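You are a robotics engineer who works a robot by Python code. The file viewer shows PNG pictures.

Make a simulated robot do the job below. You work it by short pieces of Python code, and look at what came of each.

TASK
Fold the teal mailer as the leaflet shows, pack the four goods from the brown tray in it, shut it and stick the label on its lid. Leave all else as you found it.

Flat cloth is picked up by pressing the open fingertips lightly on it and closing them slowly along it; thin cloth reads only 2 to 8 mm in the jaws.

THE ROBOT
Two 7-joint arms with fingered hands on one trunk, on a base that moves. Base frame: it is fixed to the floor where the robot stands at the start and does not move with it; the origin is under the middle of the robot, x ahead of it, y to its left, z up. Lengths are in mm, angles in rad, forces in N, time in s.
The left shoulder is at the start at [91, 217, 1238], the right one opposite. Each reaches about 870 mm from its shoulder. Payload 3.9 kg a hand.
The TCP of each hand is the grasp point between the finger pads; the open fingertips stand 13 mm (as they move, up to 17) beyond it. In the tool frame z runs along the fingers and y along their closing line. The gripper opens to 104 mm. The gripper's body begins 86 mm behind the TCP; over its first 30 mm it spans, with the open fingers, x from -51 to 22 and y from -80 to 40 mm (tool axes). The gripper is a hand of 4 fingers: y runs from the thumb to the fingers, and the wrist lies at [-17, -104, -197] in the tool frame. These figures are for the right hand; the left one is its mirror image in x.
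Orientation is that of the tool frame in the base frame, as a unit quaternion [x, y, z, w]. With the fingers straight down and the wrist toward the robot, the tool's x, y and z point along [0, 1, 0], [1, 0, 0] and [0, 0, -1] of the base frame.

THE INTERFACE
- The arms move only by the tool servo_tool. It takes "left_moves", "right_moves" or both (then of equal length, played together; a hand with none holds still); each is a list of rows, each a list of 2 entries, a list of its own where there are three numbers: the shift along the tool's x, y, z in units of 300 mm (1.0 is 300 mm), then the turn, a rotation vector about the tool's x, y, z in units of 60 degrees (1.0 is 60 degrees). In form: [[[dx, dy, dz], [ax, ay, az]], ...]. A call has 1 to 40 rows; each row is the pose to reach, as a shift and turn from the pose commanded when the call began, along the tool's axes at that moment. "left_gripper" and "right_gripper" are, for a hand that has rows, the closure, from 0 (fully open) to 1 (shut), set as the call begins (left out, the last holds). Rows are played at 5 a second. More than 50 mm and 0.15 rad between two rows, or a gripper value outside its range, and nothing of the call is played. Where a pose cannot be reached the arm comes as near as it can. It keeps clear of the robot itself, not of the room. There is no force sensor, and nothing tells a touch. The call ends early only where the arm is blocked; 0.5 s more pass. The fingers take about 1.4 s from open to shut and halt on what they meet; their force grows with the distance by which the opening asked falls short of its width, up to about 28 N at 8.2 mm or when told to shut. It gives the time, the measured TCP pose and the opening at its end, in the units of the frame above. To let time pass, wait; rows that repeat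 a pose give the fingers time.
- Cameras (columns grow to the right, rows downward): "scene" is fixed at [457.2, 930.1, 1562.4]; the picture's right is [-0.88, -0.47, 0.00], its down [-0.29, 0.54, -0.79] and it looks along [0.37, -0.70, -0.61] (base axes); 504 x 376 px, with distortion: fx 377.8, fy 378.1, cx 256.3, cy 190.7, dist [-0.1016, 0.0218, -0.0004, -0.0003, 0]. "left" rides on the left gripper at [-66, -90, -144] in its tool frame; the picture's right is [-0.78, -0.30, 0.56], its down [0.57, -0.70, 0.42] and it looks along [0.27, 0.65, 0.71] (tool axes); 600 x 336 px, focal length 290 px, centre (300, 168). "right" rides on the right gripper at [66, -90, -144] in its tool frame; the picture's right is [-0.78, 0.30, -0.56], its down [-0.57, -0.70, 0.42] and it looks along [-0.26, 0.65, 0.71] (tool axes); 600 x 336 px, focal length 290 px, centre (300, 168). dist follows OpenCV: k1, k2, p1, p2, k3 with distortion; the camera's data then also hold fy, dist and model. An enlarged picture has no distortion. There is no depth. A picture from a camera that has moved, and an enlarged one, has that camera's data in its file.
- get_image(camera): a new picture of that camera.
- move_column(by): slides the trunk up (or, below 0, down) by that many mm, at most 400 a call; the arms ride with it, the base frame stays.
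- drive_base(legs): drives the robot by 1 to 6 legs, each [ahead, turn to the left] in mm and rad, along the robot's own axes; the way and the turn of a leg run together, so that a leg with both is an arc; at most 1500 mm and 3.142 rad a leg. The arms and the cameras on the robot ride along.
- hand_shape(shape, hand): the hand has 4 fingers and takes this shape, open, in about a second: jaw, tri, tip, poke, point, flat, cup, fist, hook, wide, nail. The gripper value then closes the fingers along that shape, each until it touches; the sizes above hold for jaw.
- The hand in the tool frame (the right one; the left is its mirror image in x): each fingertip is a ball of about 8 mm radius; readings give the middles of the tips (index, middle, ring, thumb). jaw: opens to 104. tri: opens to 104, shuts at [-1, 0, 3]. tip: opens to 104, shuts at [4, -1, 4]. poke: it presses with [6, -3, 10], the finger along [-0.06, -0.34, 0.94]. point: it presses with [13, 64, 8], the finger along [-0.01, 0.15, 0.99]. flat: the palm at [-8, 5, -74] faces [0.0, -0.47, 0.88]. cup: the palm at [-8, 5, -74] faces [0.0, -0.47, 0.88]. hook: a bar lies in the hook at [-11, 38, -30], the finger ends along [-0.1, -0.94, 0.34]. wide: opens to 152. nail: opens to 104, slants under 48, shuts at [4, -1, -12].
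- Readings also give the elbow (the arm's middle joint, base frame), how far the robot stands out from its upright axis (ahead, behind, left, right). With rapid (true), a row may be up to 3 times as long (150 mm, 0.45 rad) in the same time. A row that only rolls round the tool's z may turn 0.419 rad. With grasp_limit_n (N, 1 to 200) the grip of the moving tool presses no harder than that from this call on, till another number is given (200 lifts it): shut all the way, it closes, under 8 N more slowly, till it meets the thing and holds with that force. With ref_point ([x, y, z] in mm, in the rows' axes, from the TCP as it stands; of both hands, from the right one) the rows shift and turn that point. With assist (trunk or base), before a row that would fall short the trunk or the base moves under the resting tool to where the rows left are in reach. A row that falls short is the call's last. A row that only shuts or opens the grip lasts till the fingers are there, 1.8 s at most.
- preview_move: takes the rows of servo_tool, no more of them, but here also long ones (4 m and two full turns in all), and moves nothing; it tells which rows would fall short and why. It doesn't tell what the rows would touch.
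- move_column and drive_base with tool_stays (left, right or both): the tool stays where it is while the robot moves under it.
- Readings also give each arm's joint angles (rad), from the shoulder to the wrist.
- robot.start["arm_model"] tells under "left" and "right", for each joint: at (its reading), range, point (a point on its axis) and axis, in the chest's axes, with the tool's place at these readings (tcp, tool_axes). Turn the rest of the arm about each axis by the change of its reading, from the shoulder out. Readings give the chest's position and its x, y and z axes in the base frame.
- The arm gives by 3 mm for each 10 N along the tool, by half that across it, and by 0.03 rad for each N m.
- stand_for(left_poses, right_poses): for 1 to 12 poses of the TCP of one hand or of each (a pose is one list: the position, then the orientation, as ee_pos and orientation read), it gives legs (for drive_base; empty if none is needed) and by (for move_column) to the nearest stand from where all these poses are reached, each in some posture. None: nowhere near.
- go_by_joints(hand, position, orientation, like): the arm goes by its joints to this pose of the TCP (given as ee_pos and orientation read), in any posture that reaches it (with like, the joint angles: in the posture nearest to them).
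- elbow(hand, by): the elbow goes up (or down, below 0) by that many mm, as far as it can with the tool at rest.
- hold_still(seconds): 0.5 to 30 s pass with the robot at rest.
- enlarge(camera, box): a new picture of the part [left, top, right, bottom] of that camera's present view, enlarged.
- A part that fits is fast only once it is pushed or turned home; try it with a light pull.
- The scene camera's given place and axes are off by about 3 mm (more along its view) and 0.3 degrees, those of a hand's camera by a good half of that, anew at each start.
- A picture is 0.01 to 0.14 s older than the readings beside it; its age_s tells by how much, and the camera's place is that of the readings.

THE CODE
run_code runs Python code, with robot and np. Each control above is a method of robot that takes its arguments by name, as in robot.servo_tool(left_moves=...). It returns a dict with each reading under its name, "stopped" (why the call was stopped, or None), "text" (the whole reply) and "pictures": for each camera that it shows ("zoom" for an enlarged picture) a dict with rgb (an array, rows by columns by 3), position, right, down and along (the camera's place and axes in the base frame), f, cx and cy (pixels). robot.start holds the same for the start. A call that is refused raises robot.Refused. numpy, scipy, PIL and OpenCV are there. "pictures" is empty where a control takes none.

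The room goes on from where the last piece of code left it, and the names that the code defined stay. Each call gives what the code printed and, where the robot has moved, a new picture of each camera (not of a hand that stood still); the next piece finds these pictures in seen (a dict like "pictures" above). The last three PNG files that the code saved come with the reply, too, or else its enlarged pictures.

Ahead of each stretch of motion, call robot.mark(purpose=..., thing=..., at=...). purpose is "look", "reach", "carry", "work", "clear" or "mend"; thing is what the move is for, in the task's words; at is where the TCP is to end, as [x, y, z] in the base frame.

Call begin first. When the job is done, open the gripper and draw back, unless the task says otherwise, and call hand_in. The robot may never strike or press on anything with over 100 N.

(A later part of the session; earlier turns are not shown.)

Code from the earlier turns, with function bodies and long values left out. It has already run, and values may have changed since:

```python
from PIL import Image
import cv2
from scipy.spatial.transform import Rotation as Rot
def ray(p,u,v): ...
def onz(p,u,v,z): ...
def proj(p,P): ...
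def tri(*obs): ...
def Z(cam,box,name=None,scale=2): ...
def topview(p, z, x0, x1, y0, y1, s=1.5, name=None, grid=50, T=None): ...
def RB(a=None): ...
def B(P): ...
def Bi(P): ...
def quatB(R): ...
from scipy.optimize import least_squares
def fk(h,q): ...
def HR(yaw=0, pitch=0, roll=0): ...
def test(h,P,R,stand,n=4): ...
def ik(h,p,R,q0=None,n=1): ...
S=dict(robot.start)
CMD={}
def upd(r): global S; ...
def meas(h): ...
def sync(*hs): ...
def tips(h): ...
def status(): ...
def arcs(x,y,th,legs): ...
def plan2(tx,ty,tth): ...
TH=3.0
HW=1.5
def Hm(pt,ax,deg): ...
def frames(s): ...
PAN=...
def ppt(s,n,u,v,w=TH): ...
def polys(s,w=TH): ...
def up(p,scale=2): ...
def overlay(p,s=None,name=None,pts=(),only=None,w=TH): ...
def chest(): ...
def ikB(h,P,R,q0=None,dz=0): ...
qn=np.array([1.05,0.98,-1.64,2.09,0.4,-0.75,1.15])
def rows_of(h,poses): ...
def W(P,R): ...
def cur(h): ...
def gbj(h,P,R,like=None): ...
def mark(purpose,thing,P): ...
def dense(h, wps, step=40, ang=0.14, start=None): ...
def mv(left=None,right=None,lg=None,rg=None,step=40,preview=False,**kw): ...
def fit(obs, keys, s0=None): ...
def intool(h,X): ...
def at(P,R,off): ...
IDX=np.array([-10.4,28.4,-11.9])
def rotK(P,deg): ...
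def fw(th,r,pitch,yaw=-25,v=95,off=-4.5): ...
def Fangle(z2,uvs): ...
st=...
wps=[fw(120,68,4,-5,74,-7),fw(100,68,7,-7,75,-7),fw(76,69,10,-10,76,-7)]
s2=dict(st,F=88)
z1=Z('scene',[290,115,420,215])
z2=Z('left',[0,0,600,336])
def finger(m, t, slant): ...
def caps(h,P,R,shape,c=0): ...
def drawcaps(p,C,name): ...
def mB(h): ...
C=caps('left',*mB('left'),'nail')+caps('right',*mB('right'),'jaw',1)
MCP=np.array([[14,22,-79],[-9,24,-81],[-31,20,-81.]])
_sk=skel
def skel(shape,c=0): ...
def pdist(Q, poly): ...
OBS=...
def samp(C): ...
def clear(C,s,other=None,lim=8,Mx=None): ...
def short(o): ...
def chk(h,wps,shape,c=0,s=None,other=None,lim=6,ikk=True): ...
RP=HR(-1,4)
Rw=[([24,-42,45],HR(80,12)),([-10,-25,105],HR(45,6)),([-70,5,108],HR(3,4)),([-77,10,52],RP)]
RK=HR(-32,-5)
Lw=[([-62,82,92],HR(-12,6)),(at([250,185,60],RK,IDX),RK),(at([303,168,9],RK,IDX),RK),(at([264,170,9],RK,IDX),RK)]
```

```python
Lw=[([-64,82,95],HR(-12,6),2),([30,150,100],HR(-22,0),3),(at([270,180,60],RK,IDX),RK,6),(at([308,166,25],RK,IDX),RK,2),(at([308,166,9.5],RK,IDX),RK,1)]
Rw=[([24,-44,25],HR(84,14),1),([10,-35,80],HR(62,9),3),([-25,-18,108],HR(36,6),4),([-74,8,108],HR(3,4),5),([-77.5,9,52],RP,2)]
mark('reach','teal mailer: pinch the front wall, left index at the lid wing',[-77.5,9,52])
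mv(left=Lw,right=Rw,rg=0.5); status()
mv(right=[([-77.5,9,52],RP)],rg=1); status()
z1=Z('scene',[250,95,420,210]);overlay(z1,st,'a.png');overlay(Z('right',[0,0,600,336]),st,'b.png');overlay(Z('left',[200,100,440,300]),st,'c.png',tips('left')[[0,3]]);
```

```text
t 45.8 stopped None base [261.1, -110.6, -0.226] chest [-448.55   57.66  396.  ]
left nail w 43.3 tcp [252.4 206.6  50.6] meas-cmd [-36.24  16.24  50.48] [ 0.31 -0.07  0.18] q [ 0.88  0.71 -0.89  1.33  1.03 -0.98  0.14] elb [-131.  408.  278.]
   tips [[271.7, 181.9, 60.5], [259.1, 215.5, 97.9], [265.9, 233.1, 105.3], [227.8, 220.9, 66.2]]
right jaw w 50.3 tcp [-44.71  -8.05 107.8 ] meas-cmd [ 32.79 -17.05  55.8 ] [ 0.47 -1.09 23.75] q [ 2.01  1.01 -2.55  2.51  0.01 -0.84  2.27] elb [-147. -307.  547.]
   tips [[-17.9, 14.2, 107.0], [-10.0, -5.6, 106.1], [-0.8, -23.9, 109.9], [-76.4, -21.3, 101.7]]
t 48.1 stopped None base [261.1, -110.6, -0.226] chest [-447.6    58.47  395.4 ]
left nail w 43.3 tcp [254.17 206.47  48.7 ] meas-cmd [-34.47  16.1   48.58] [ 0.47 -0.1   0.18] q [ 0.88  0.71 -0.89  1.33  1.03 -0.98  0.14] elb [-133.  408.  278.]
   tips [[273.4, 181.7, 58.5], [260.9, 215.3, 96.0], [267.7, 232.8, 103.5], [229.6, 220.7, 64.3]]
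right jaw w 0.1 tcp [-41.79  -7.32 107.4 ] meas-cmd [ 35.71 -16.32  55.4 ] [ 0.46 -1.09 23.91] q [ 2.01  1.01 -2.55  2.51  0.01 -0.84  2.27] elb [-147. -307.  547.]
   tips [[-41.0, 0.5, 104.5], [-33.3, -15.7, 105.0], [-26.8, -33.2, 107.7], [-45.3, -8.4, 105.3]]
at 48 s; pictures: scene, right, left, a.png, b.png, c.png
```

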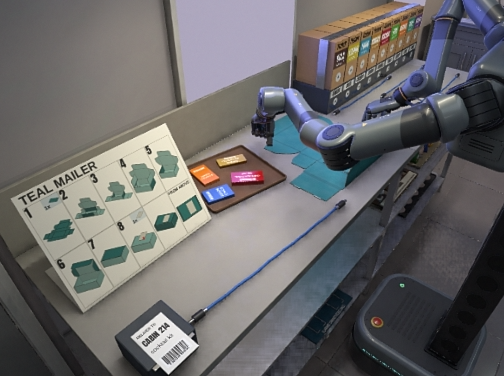

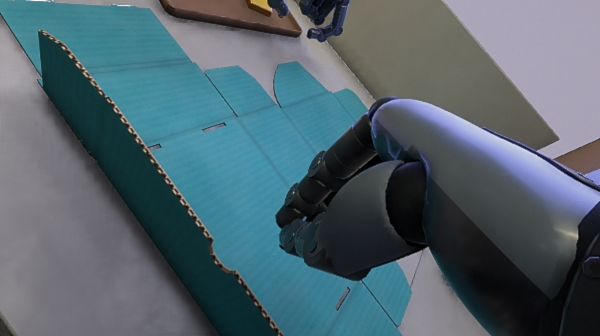

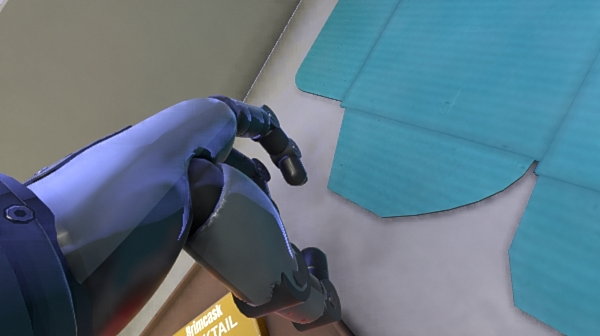

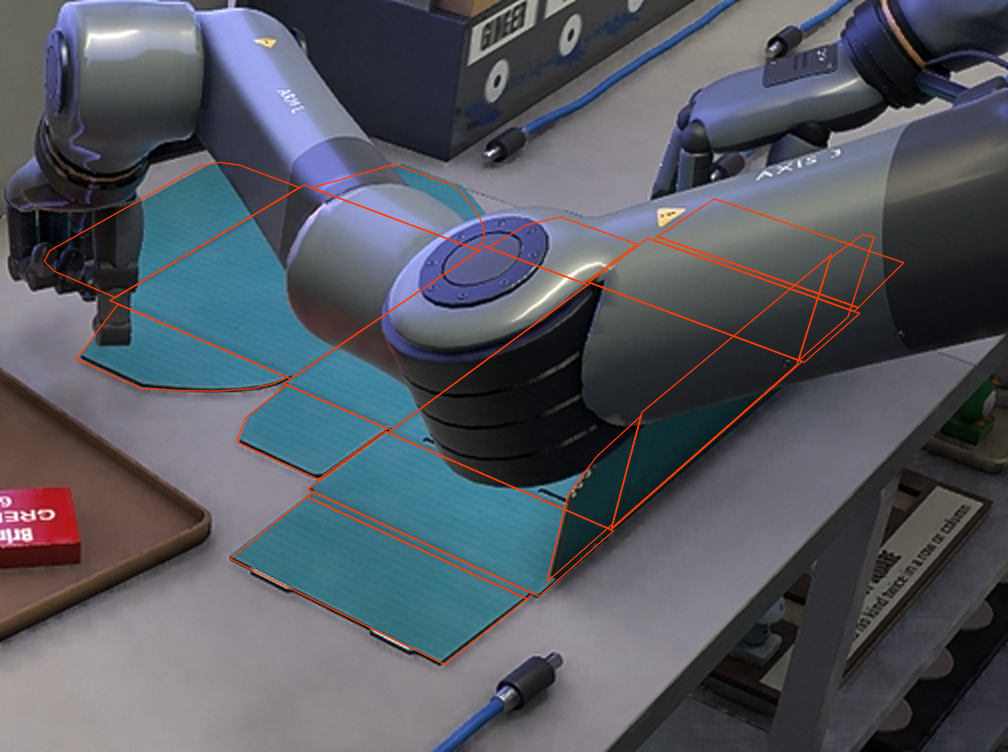

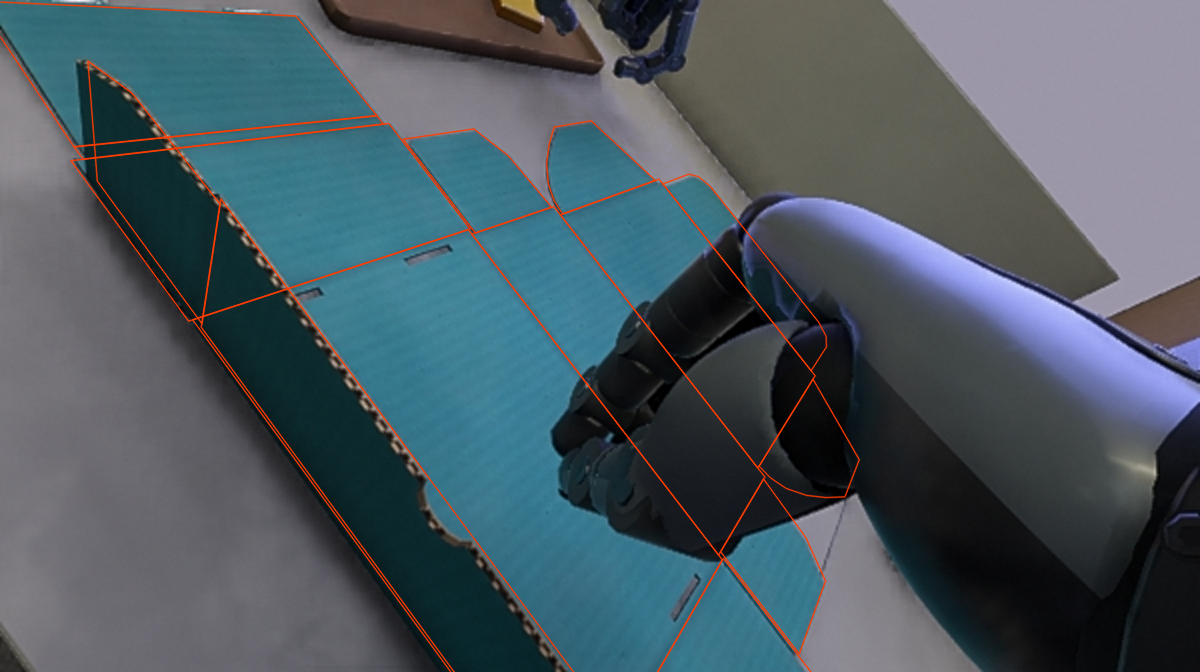

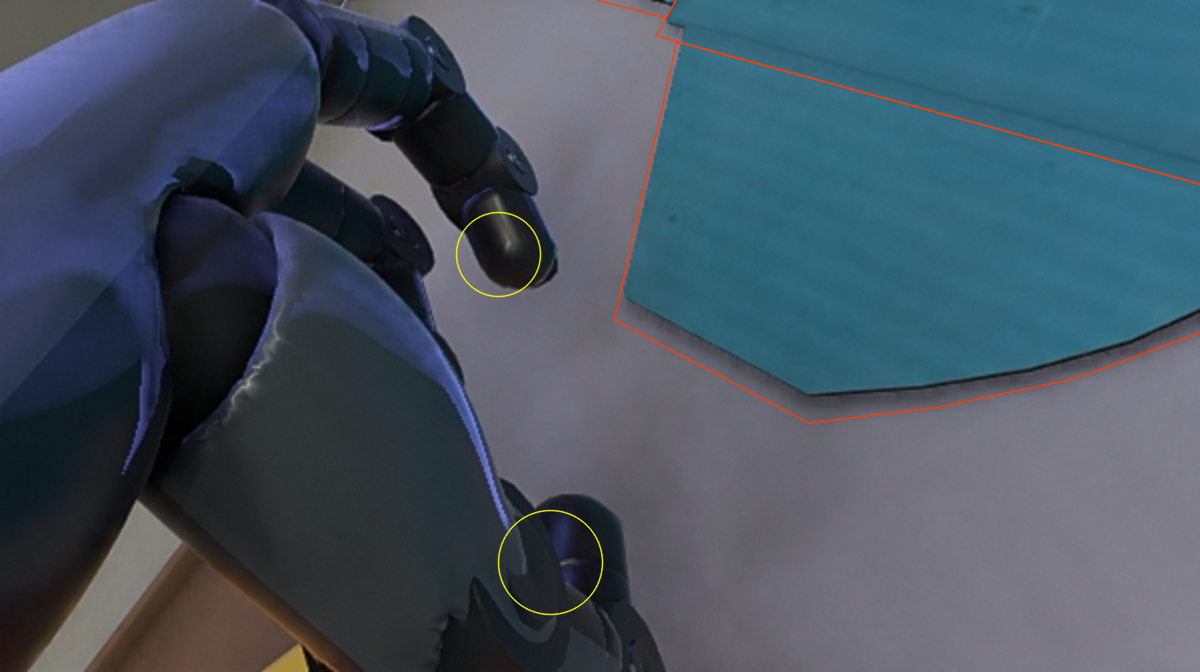

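```python
print(S['text'][:400]); sync()
for dz in (50,80,110):
    print(dz)
    for h,P,R in [('left',at([308,166,9.5],RK,IDX),RK),('left',[-60,150,180],HR(-35,0)),('right',[-74,8,105],HR(3,4)),('right',[-77,9,52],RP),('right',[-90,45,12],HR(5,0))]:
        print('  ',h,np.round(P),ikB(h,P,R,qn,dz))
```

```text
clock: 48.1
left_ee_pos: [978.6, -111.1, 870.7]
left_orientation: [0.919, 0.391, -0.014, -0.043]
left_grip_width: 43.3
left_shape: nail
left_fingertips: [[-10.8, 28.4, -12.5], [11.4, -3.2, -47.1], [29.9, -7.3, -54.1], [-0.7, -29.7, -13.0]]
left_joint angles: [0.881, 0.707, -0.892, 1.328, 1.03, -0.976, 0.145]
left_elbow: [642.5, 167.0, 1099.6]
right_ee_pos: [644.4, -258.1, 929.4]
right_orientation:
50
   left [289. 190.   0.] (0.0, array([ 1.06,  0.43, -1.21,  0.73,  1.35, -0.66, -0.09]), array([-97., 323., 332.]), array([224., 251., 205.]))
   left [-60 150 180] (24.7, array([ 1.98,  1.32, -2.56,  2.5 ,  0.1 , -0.5 ,  1.79]), array([-191.,  484.,  585.]), array([-112.,  228.,  362.]))
   right [-74   8 105] (0.0, array([ 0.8 ,  0.94, -1.63,  2.46,  0.  , -1.55,  1.77]), array([-192., -361.,  328.]), array([-191.,  -15.,  294.]))
   right [-77   9  52] (0.0, array([ 0.7 ,  0.86, -1.67,  2.31, -0.11, -1.53,  1.84]), array([-205., -348.,  295.]), array([-195.,   -6.,  241.]))
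   right [-90  45  12] (0.0, array([ 0.7 ,  0.74, -1.7 ,  2.18, -0.07, -1.44,  1.79]), array([-197., -322.,  275.]), array([-193.,   19.,  209.]))
80
   left [289. 190.   0.] (1.2, array([ 1.11,  0.24, -1.23,  0.37,  1.56, -0.62, -0.36]), array([-95., 266., 359.]), array([222., 250., 205.]))
   left [-60 150 180] (8.2, array([ 1.9 ,  1.28, -2.56,  2.5 , -0.01, -0.59,  1.86]), array([-180.,  481.,  602.]), array([-128.,  226.,  371.]))
   right [-74   8 105] (0.0, array([ 0.75,  0.92, -1.65,  2.38, -0.07, -1.49,  1.78]), array([-200., -359.,  343.]), array([-191.,  -15.,  294.]))
   right [-77   9  52] (0.0, array([ 0.66,  0.83, -1.68,  2.22, -0.16, -1.47,  1.85]), array([-213., -344.,  313.]), array([-195.,   -6.,  241.]))
   right [-90  45  12] (0.0, array([ 0.66,  0.71, -1.71,  2.08, -0.11, -1.38,  1.8 ]), array([-205., -317.,  294.]), array([-193.,   19.,  209.]))
110
   left [289. 190.   0.] (12.0, array([ 1.07,  0.23, -1.28,  0.36,  1.58, -0.53, -0.34]), array([-101.,  265.,  377.]), array([208., 249., 208.]))
   left [-60 150 180] (0.0, array([ 1.52,  1.35, -2.26,  2.5 ,  0.04, -0.71,  1.64]), array([-188.,  508.,  570.]), array([-136.,  224.,  377.]))
   right [-74   8 105] (0.0, array([ 0.7 ,  0.89, -1.67,  2.29, -0.13, -1.44,  1.79]), array([-208., -355.,  360.]), array([-191.,  -15.,  294.]))
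   right [-77   9  52] (0.0, array([ 0.62,  0.8 , -1.69,  2.12, -0.2 , -1.42,  1.87]), array([-220., -339.,  331.]), array([-195.,   -6.,  241.]))
   right [-90  45  12] (0.0, array([ 0.62,  0.68, -1.72,  1.98, -0.16, -1.32,  1.82]), array([-213., -311.,  313.]), array([-193.,   19.,  209.]))
at 48 s; pictures: none, as the robot has not moved
```

```python
def mv(left=None,right=None,lg=None,rg=None,step=40,preview=False,force=False,**kw):
    D={}
    if left is not None: D['left']=dense('left',left,step)
    if right is not None: D['right']=dense('right',right,step)
    n=max(len(v) for v in D.values())
    for h in D: D[h]+= [D[h][-1]]*(n-len(D[h]))
    a={h+'_moves':rows_of(h,D[h]) for h in D}
    t=robot.preview_move(**a)['text']; ok=t.startswith('every row is in reach')
    t=' / '.join(l for l in t.split('\n') if 'fingertips at' not in l)
    if preview: print(n,'rows',t); return ok
    if not ok and not force: raise RuntimeError('preview: '+t)
    if lg is not None: a['left_gripper']=float(lg)
    if rg is not None: a['right_gripper']=float(rg)
    r=upd(robot.servo_tool(**a,**kw))
    for h in D: CMD[h]=D[h][-1]
    extra=[l for l in r['text'].split('\n') if l.split(':')[0] not in KEYS]
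    if extra: print('TEXT',extra)
    if r['stopped'] or max(np.linalg.norm(meas(h)[0]-CMD[h][0]) for h in D)>14:
        status(); sync(*D); raise RuntimeError('stopped/short: '+str(r['stopped']))
    return r
KEYS={l.split(':')[0] for l in S['text'].split('\n')}; print(KEYS)
mark('mend','teal mailer: front wall, in a better arm posture',[-74,8,112])
upd(robot.move_column(by=45,tool_stays='both')); sync()
gbj('right',[-74,8,112],HR(3,4),[0.7,0.92,-1.58,2.47,0,-1.56,1.7]); status()
```

```text
{'right_fingertips', 'right_joint angles', 'left_ee_pos', 'chest axes', 'clock', 'left_fingertips', 'right_ee_pos', 'left_joint angles', 'left_grip_width', 'stands out', 'right_orientation', 'left_elbow', 'right_grip_width', 'right_shape', 'chest position', 'right_elbow', 'trunk travel left (down, up)', 'left_orientation', 'robot x, y, heading', 'left_shape', "right joints allow a turn about the tool's z of"}
t 52.0 stopped None base [261.1, -110.6, -0.226] chest [-447.76   57.31  439.7 ]
left nail w 43.3 tcp [253.75 205.56  49.4 ] meas-cmd [-0.13 -0.85  1.8 ] [0. 0. 0.] q [ 0.86  0.65 -0.94  1.23  1.02 -0.89  0.11] elb [-134.  396.  307.]
   tips [[273.0, 180.8, 59.2], [260.5, 214.4, 96.7], [267.2, 231.9, 104.2], [229.2, 219.8, 65.0]]
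right jaw w 0.1 tcp [-73.01   6.64 111.4 ] meas-cmd [0. 0. 0.] [0. 0. 0.] q [ 0.76  0.94 -1.57  2.48  0.02 -1.57  1.72] elb [-194. -365.  315.]
   tips [[-69.7, 13.7, 108.3], [-67.9, -4.1, 108.9], [-67.6, -22.8, 111.9], [-75.4, 5.0, 109.8]]
at 52 s; pictures: scene, right
```

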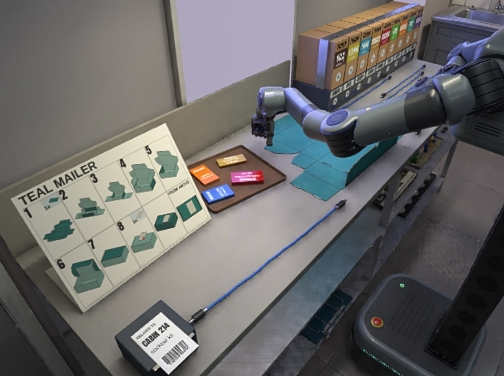

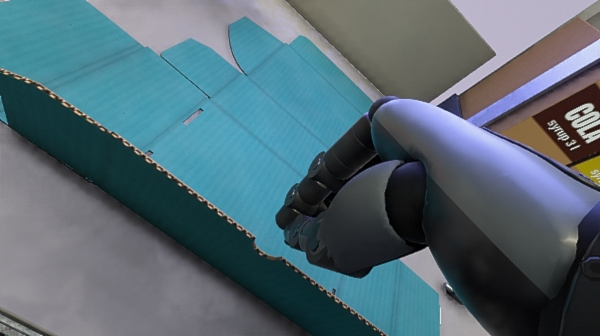

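```python
Lw=[(at([300,168,40],RK,IDX),RK,2),(at([308,164,11],RK,IDX),RK,3)]
Rw=[([-77,8,102],HR(1,4),2),([-77.5,9,52],RP,3)]
mark('reach','teal mailer: pinch the front wall, left index at the lid wing',[-77.5,9,52])
mv(left=Lw,right=Rw,rg=0.62)
mv(right=[([-77.5,9,52],RP)],rg=1); status()
z1=Z('scene',[250,95,420,210]);overlay(z1,st,'a.png');overlay(Z('right',[0,0,600,336]),st,'b.png');overlay(Z('left',[200,100,440,300]),st,'c.png',tips('left')[[0,3]]);
```

```text
TEXT ["left joints allow a turn about the tool's z of: [0.0, -1.222]"]
t 55.4 stopped None base [261.1, -110.6, -0.226] chest [-447.57   57.36  439.7 ]
left nail w 43.3 tcp [288.11 188.38   2.8 ] meas-cmd [-0.53  0.02  1.18] [-0.2   0.44 -0.3 ] q [ 0.98  0.4  -0.96  0.75  1.14 -0.77 -0.13] elb [-104.  320.  311.]
   tips [[307.3, 163.6, 12.7], [295.3, 197.7, 49.9], [302.3, 215.2, 57.1], [263.8, 203.0, 18.5]]
right jaw w 0.2 tcp [-79.38  11.52  51.7 ] meas-cmd [-1.88  2.52 -0.3 ] [ 0.02  0.33 -0.06] q [ 0.67  0.85 -1.64  2.32 -0.1  -1.55  1.81] elb [-207. -346.  281.]
   tips [[-74.7, 18.9, 48.1], [-74.3, 0.0, 48.9], [-75.9, -19.0, 50.8], [-88.5, 11.4, 48.0]]
at 55 s; pictures: scene, right, left, a.png, b.png, c.png
```

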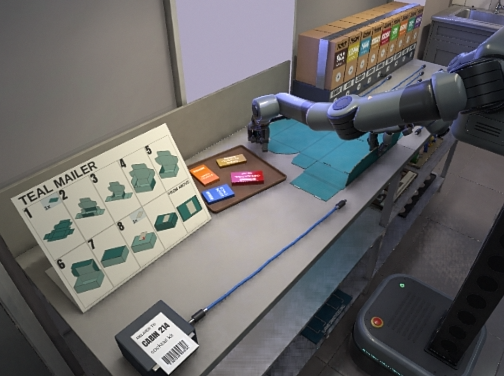

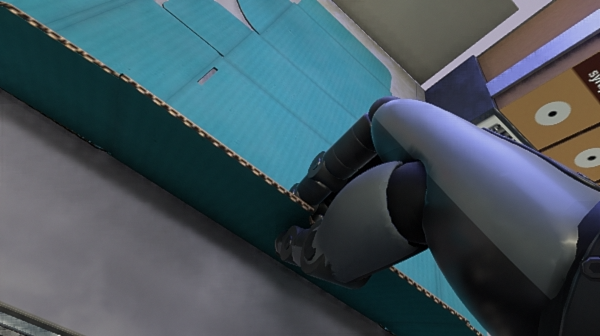

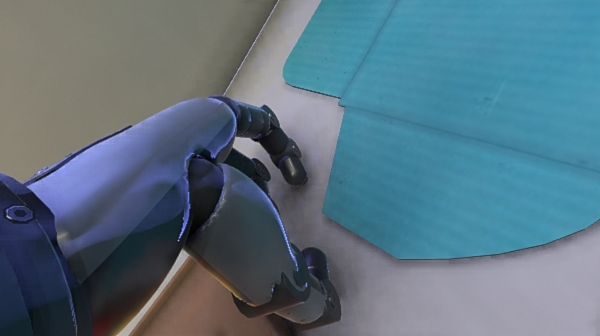

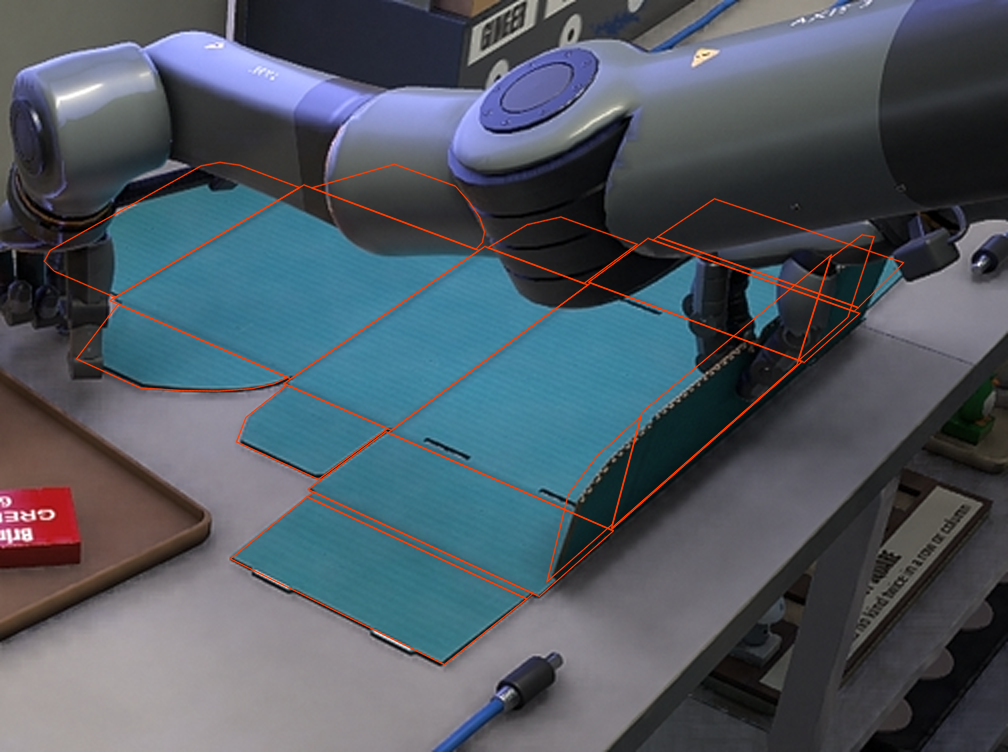

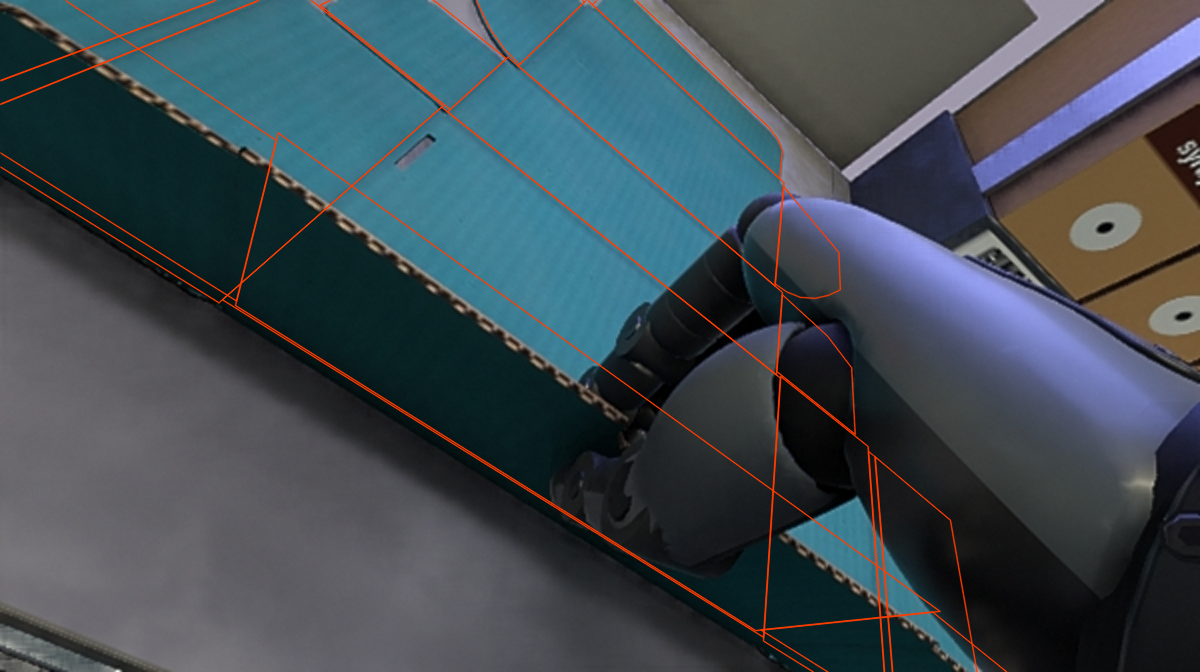

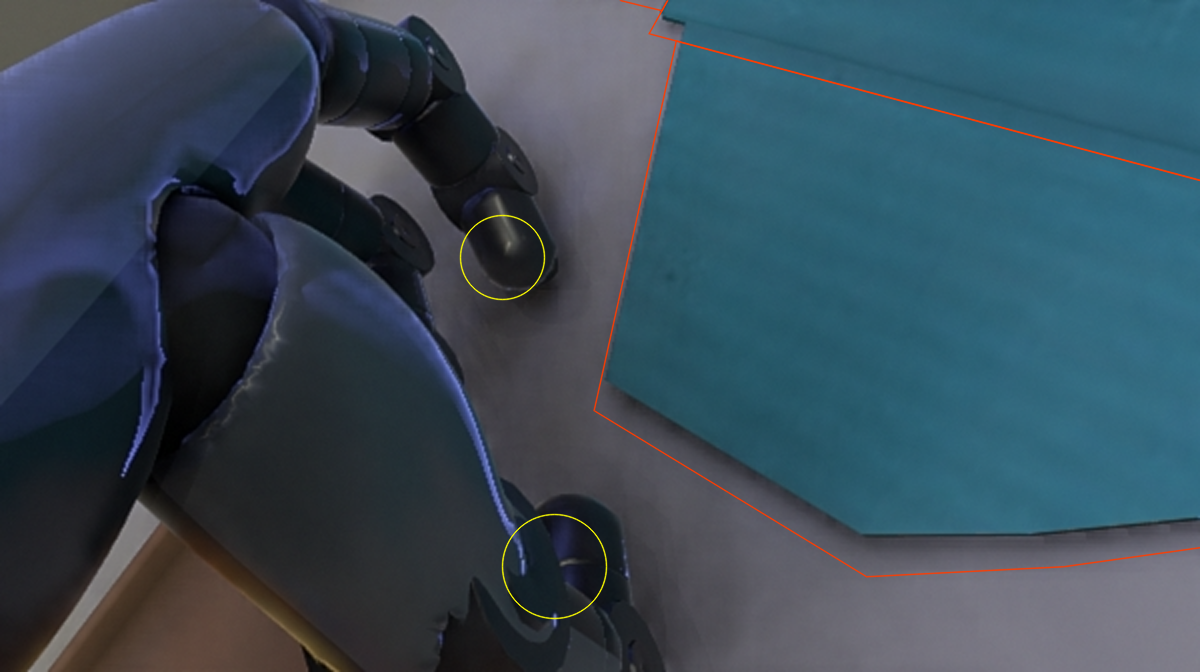

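```python
RP2=HR(-1,13,5.5)
mark('work','teal mailer: tilt the blank to get under the lid wing',[-80,5,95])
mv(right=[([-80,5,95],RP2,5)]); status()
z1=Z('scene',[250,95,420,210],'a.png');z3=Z('right',[120,0,440,180],'b.png');z2=Z('left',[240,60,600,336],'c.png')
```

```text
t 56.9 stopped None base [261.1, -110.6, -0.226] chest [-447.72   57.12  439.3 ]
left nail w 43.3 tcp [288.27 187.18   2.6 ] meas-cmd [-0.37 -1.18  0.98] [-0.2   0.44 -0.3 ] q [ 0.98  0.4  -0.96  0.75  1.14 -0.77 -0.13] elb [-104.  320.  311.]
   tips [[307.4, 162.4, 12.5], [295.5, 196.5, 49.7], [302.5, 214.0, 56.9], [264.0, 201.9, 18.3]]
right jaw w 0.2 tcp [-82.25   5.38  96.6 ] meas-cmd [-2.25  0.38  1.6 ] [0.4  0.25 0.04] q [ 0.65  0.94 -1.67  2.43 -0.33 -1.55  1.89] elb [-222. -368.  296.]
   tips [[-75.3, 12.2, 93.2], [-76.9, -5.6, 93.1], [-79.7, -23.9, 94.8], [-91.0, 6.1, 92.5]]
at 57 s; pictures: scene, right, a.png, b.png, c.png
```

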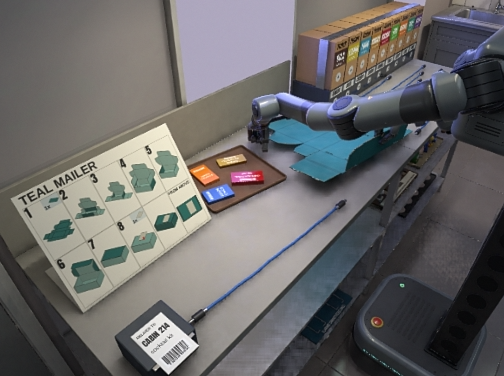

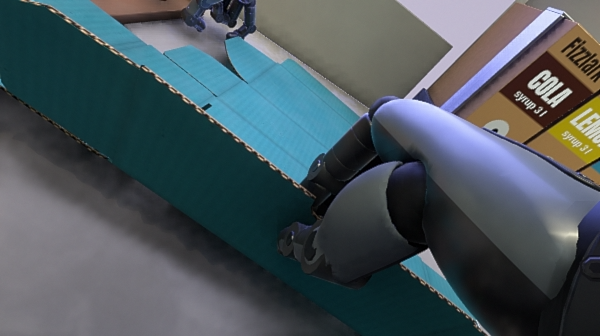

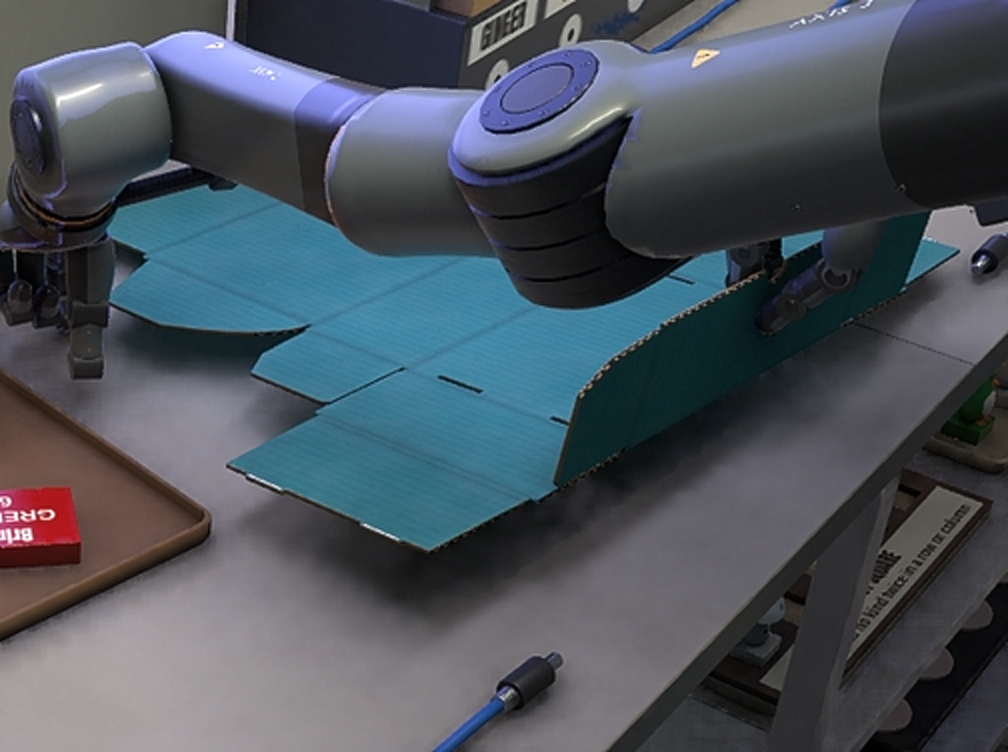

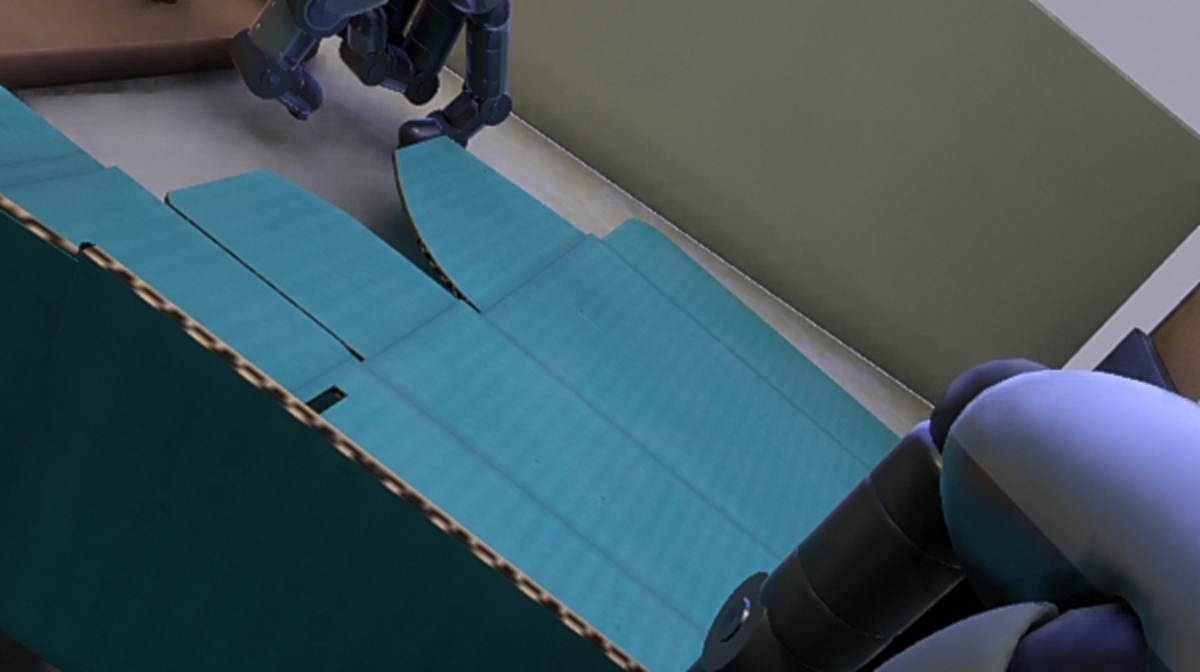

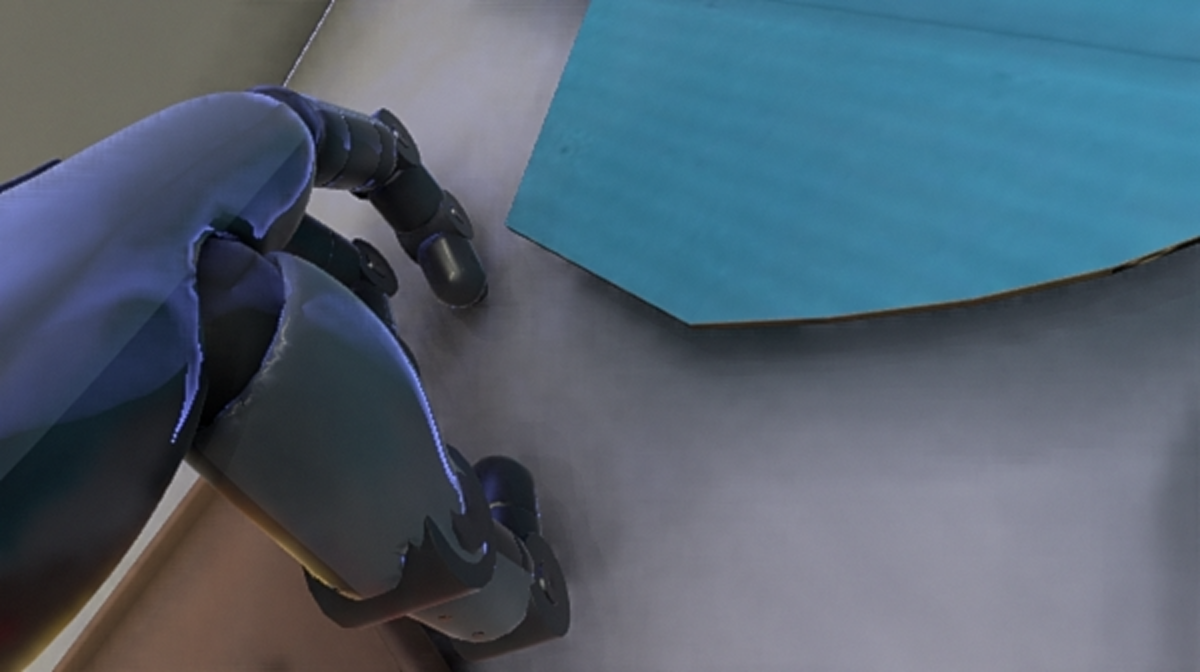

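```python
for o in [((z2,506,226),(z3,443,136)),((z2,691,324),(z3,394,152)),((z2,691,324),(z1,165,326)),((z1,252,373),(z3,268,169)),((z1,403,368),(z3,364,360))]:
    X,e=tri(*o);print(Bi(X),e)
```

```text
[284.55 147.95  30.53] [1.0, 1.0]
[235.47 153.26  33.07] [1.1, 1.1]
[234.25 151.18  32.02] [2.2, 2.2]
[151.25 170.57  39.43] [0.4, 0.4]
[ 84.48 107.12  39.12] [0.1, 0.1]
at 57 s; pictures: none, as the robot has not moved
```

```python
RP2=HR(4.5,13,5.5)
mark('mend','teal mailer: turn the lifted blank square again',[-81,5,95])
mv(right=[([-81,5,95],RP2,2)]); status()
z1=Z('scene',[250,95,420,210],'a.png');z3=Z('right',[120,0,440,180],'b.png');z2=Z('left',[240,60,600,336],'c.png')
```

```text
t 57.8 stopped None base [261.1, -110.6, -0.226] chest [-447.34   56.79  440.8 ]
left nail w 43.3 tcp [288.31 186.99   2.4 ] meas-cmd [-0.33 -1.37  0.78] [-0.2   0.44 -0.3 ] q [ 0.99  0.39 -0.96  0.74  1.15 -0.77 -0.13] elb [-105.  320.  310.]
   tips [[307.4, 162.2, 12.3], [295.5, 196.3, 49.5], [302.5, 213.8, 56.7], [264.0, 201.7, 18.1]]
right jaw w 0.2 tcp [-81.94   6.77  96.2 ] meas-cmd [-0.94  1.77  1.2 ] [ 0.24 -0.04 -0.33] q [ 0.67  1.   -1.7   2.44 -0.35 -1.44  1.87] elb [-226. -382.  311.]
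   tips [[-75.6, 14.2, 92.8], [-75.6, -3.7, 92.8], [-77.8, -23.2, 93.4], [-90.7, 6.7, 92.0]]
at 58 s; pictures: scene, right, a.png, b.png, c.png
```

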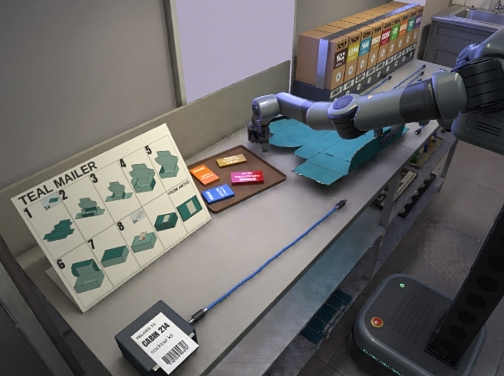

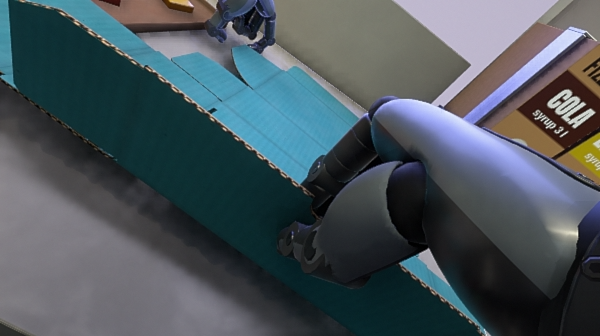

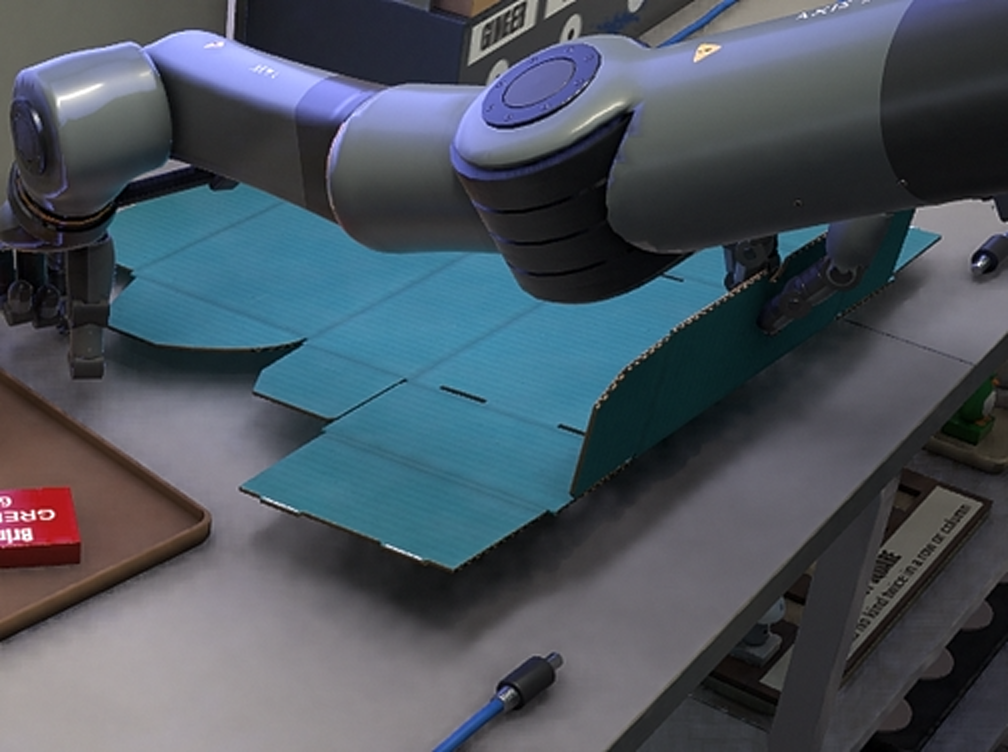

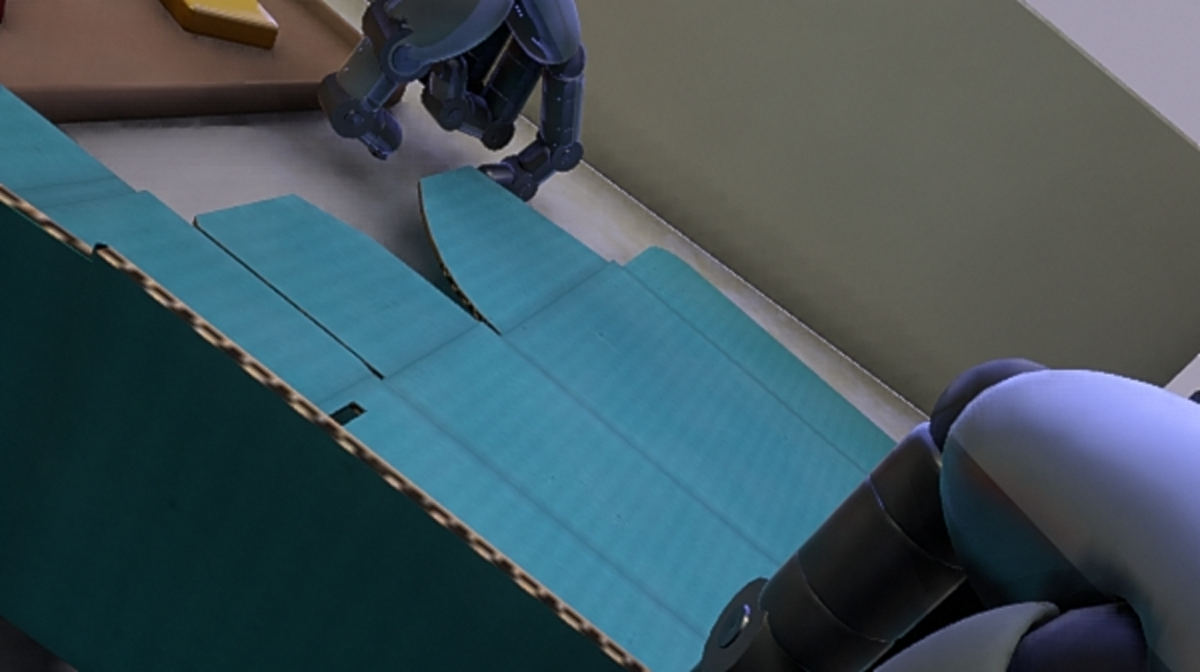

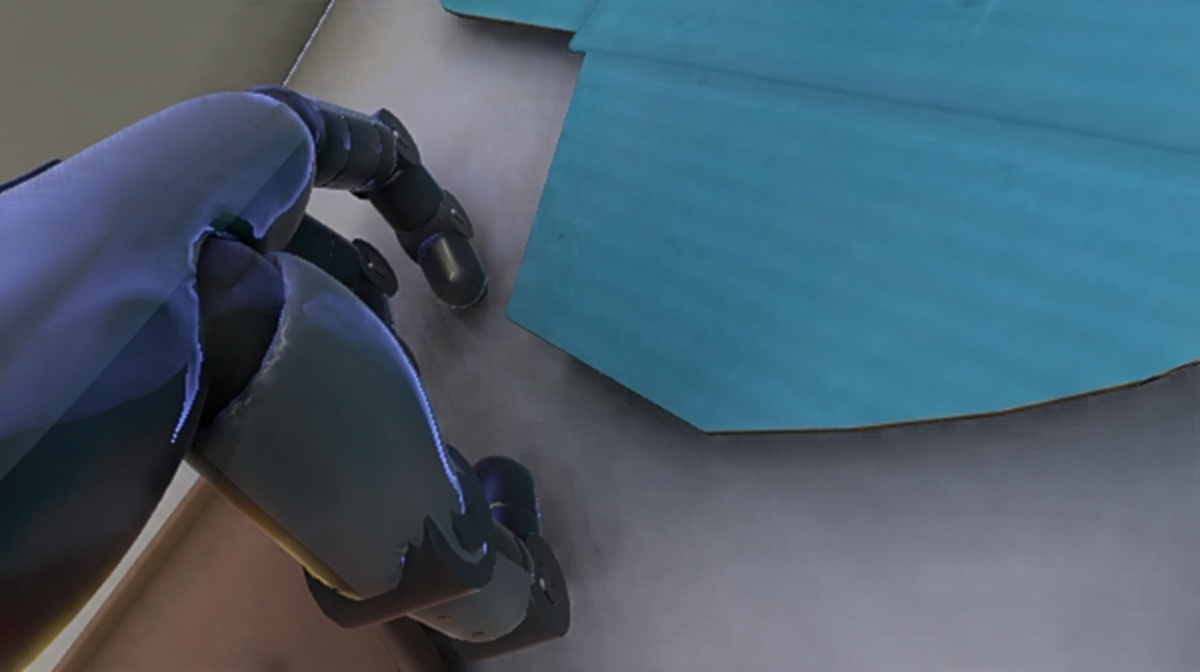

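```python
def M6(x):
    M=np.eye(4);M[:3,:3]=Rot.from_euler('xyz',x[3:6],degrees=True).as_matrix();M[:3,3]=x[:3];return M
def fit6(obs,s,keys=(),x0=None):
    s=dict(s,du=0,dv=0,da=0)
    def f(x):
        s.update(zip(keys,x[6:]));M=frames(s);Mx=M6(x);r=[]
        for p,uv,n,q in obs:
            X=B((Mx@M[n]@[q[0],q[1],q[2] if len(q)>2 else TH,1])[:3]); o,d=ray(p,*uv); r+=list((X-o)-d*((X-o)@d))
        return np.array(r)
    o=least_squares(f,list(x0 if x0 is not None else np.zeros(6))+[s[k] for k in keys],loss='soft_l1',f_scale=1.5);r=f(o.x)
    print(o.x.round(1),np.linalg.norm(r.reshape(-1,3),axis=1).round(1));return M6(o.x),s
Mx,sx=fit6([(z2,(506,317),'WL',(275,181.5)),(z2,(704,432),'WL',(222,181.5)),(z2,(586,53),'WL',(299,110.5)),(z3,(471,166),'WL',(275,181.5)),(z3,(419,180),'WL',(222,181.5)),(z3,(293,194),'KL',(140,190.5)),(z1,(253,390),'KL',(140,190.5)),(z1,(455,569),'IL',(-71,287.5)),(z1,(239,488),'IL',(71,287.5)),(z1,(941,236),'IR',(-71,-287.5))],st,['K','LID'])
Mw=Mx@frames(sx)['WL']; print((Mw@[275,181.5,0,1])[:3],(Mw@[299,110.5,0,1])[:3])
for P in ([285,158,16],[274,156,19],[271,155,20],[268,154,21]):
    print(P,short(clear(caps('left',at(P,RK,IDX),RK,'nail'),sx,None,8,Mx)))
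```

```text
[-7.2 -0.2 34.6  3.4  6.7 -2.9  3.5 -0.9] [0.9 2.3 1.7 0.4 0.5 0.7 1.2 0.1 0.1 0.3]
[277.02 166.05  23.  ] [296.81  94.01  17.1 ]
[285, 158, 16] f02|WL:0.0 f01|WL:5.4
[274, 156, 19] f02|WL:-8.2 f01|WL:-4.9
[271, 155, 20] f02|WL:-8.7 f01|WL:-6.2
[268, 154, 21] f02|WL:-7.9 f01|WL:-5.6
at 58 s; pictures: none, as the robot has not moved
```

```python
mark('work','teal mailer: index under the lid wing',at([267,152,11],RK,IDX))
mv(left=[(at([290,154,10],RK,IDX),RK),(at([267,152,10.5],RK,IDX),RK,2)]); status()
z1=Z('scene',[250,95,420,210],'a.png');z3=Z('right',[120,0,440,180],'b.png');z2=Z('left',[240,60,600,336],'c.png')
```

```text
TEXT ["left joints allow a turn about the tool's z of: [0.524, -1.571]"]
t 58.9 stopped None base [261.1, -110.6, -0.226] chest [-447.5    57.06  440.8 ]
left nail w 46.4 tcp [248.07 179.59   3.7 ] meas-cmd [0.43 3.23 2.58] [0.08 0.46 0.31] q [ 0.84  0.54 -0.97  1.11  0.96 -0.81  0.12] elb [-132.  369.  289.]
   tips [[269.0, 154.2, 11.4], [255.2, 188.7, 50.9], [262.0, 206.3, 58.2], [223.6, 193.9, 19.5]]
right jaw w 0.2 tcp [-85.18   4.24  94.8 ] meas-cmd [-4.18 -0.76 -0.2 ] [ 0.15  0.78 -0.54] q [ 0.67  1.   -1.7   2.44 -0.34 -1.44  1.87] elb [-226. -382.  311.]
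   tips [[-80.5, 11.9, 92.7], [-81.3, -5.7, 91.1], [-81.1, -25.7, 92.0], [-95.3, 3.3, 90.4]]
at 59 s; pictures: scene, left, a.png, b.png, c.png
```

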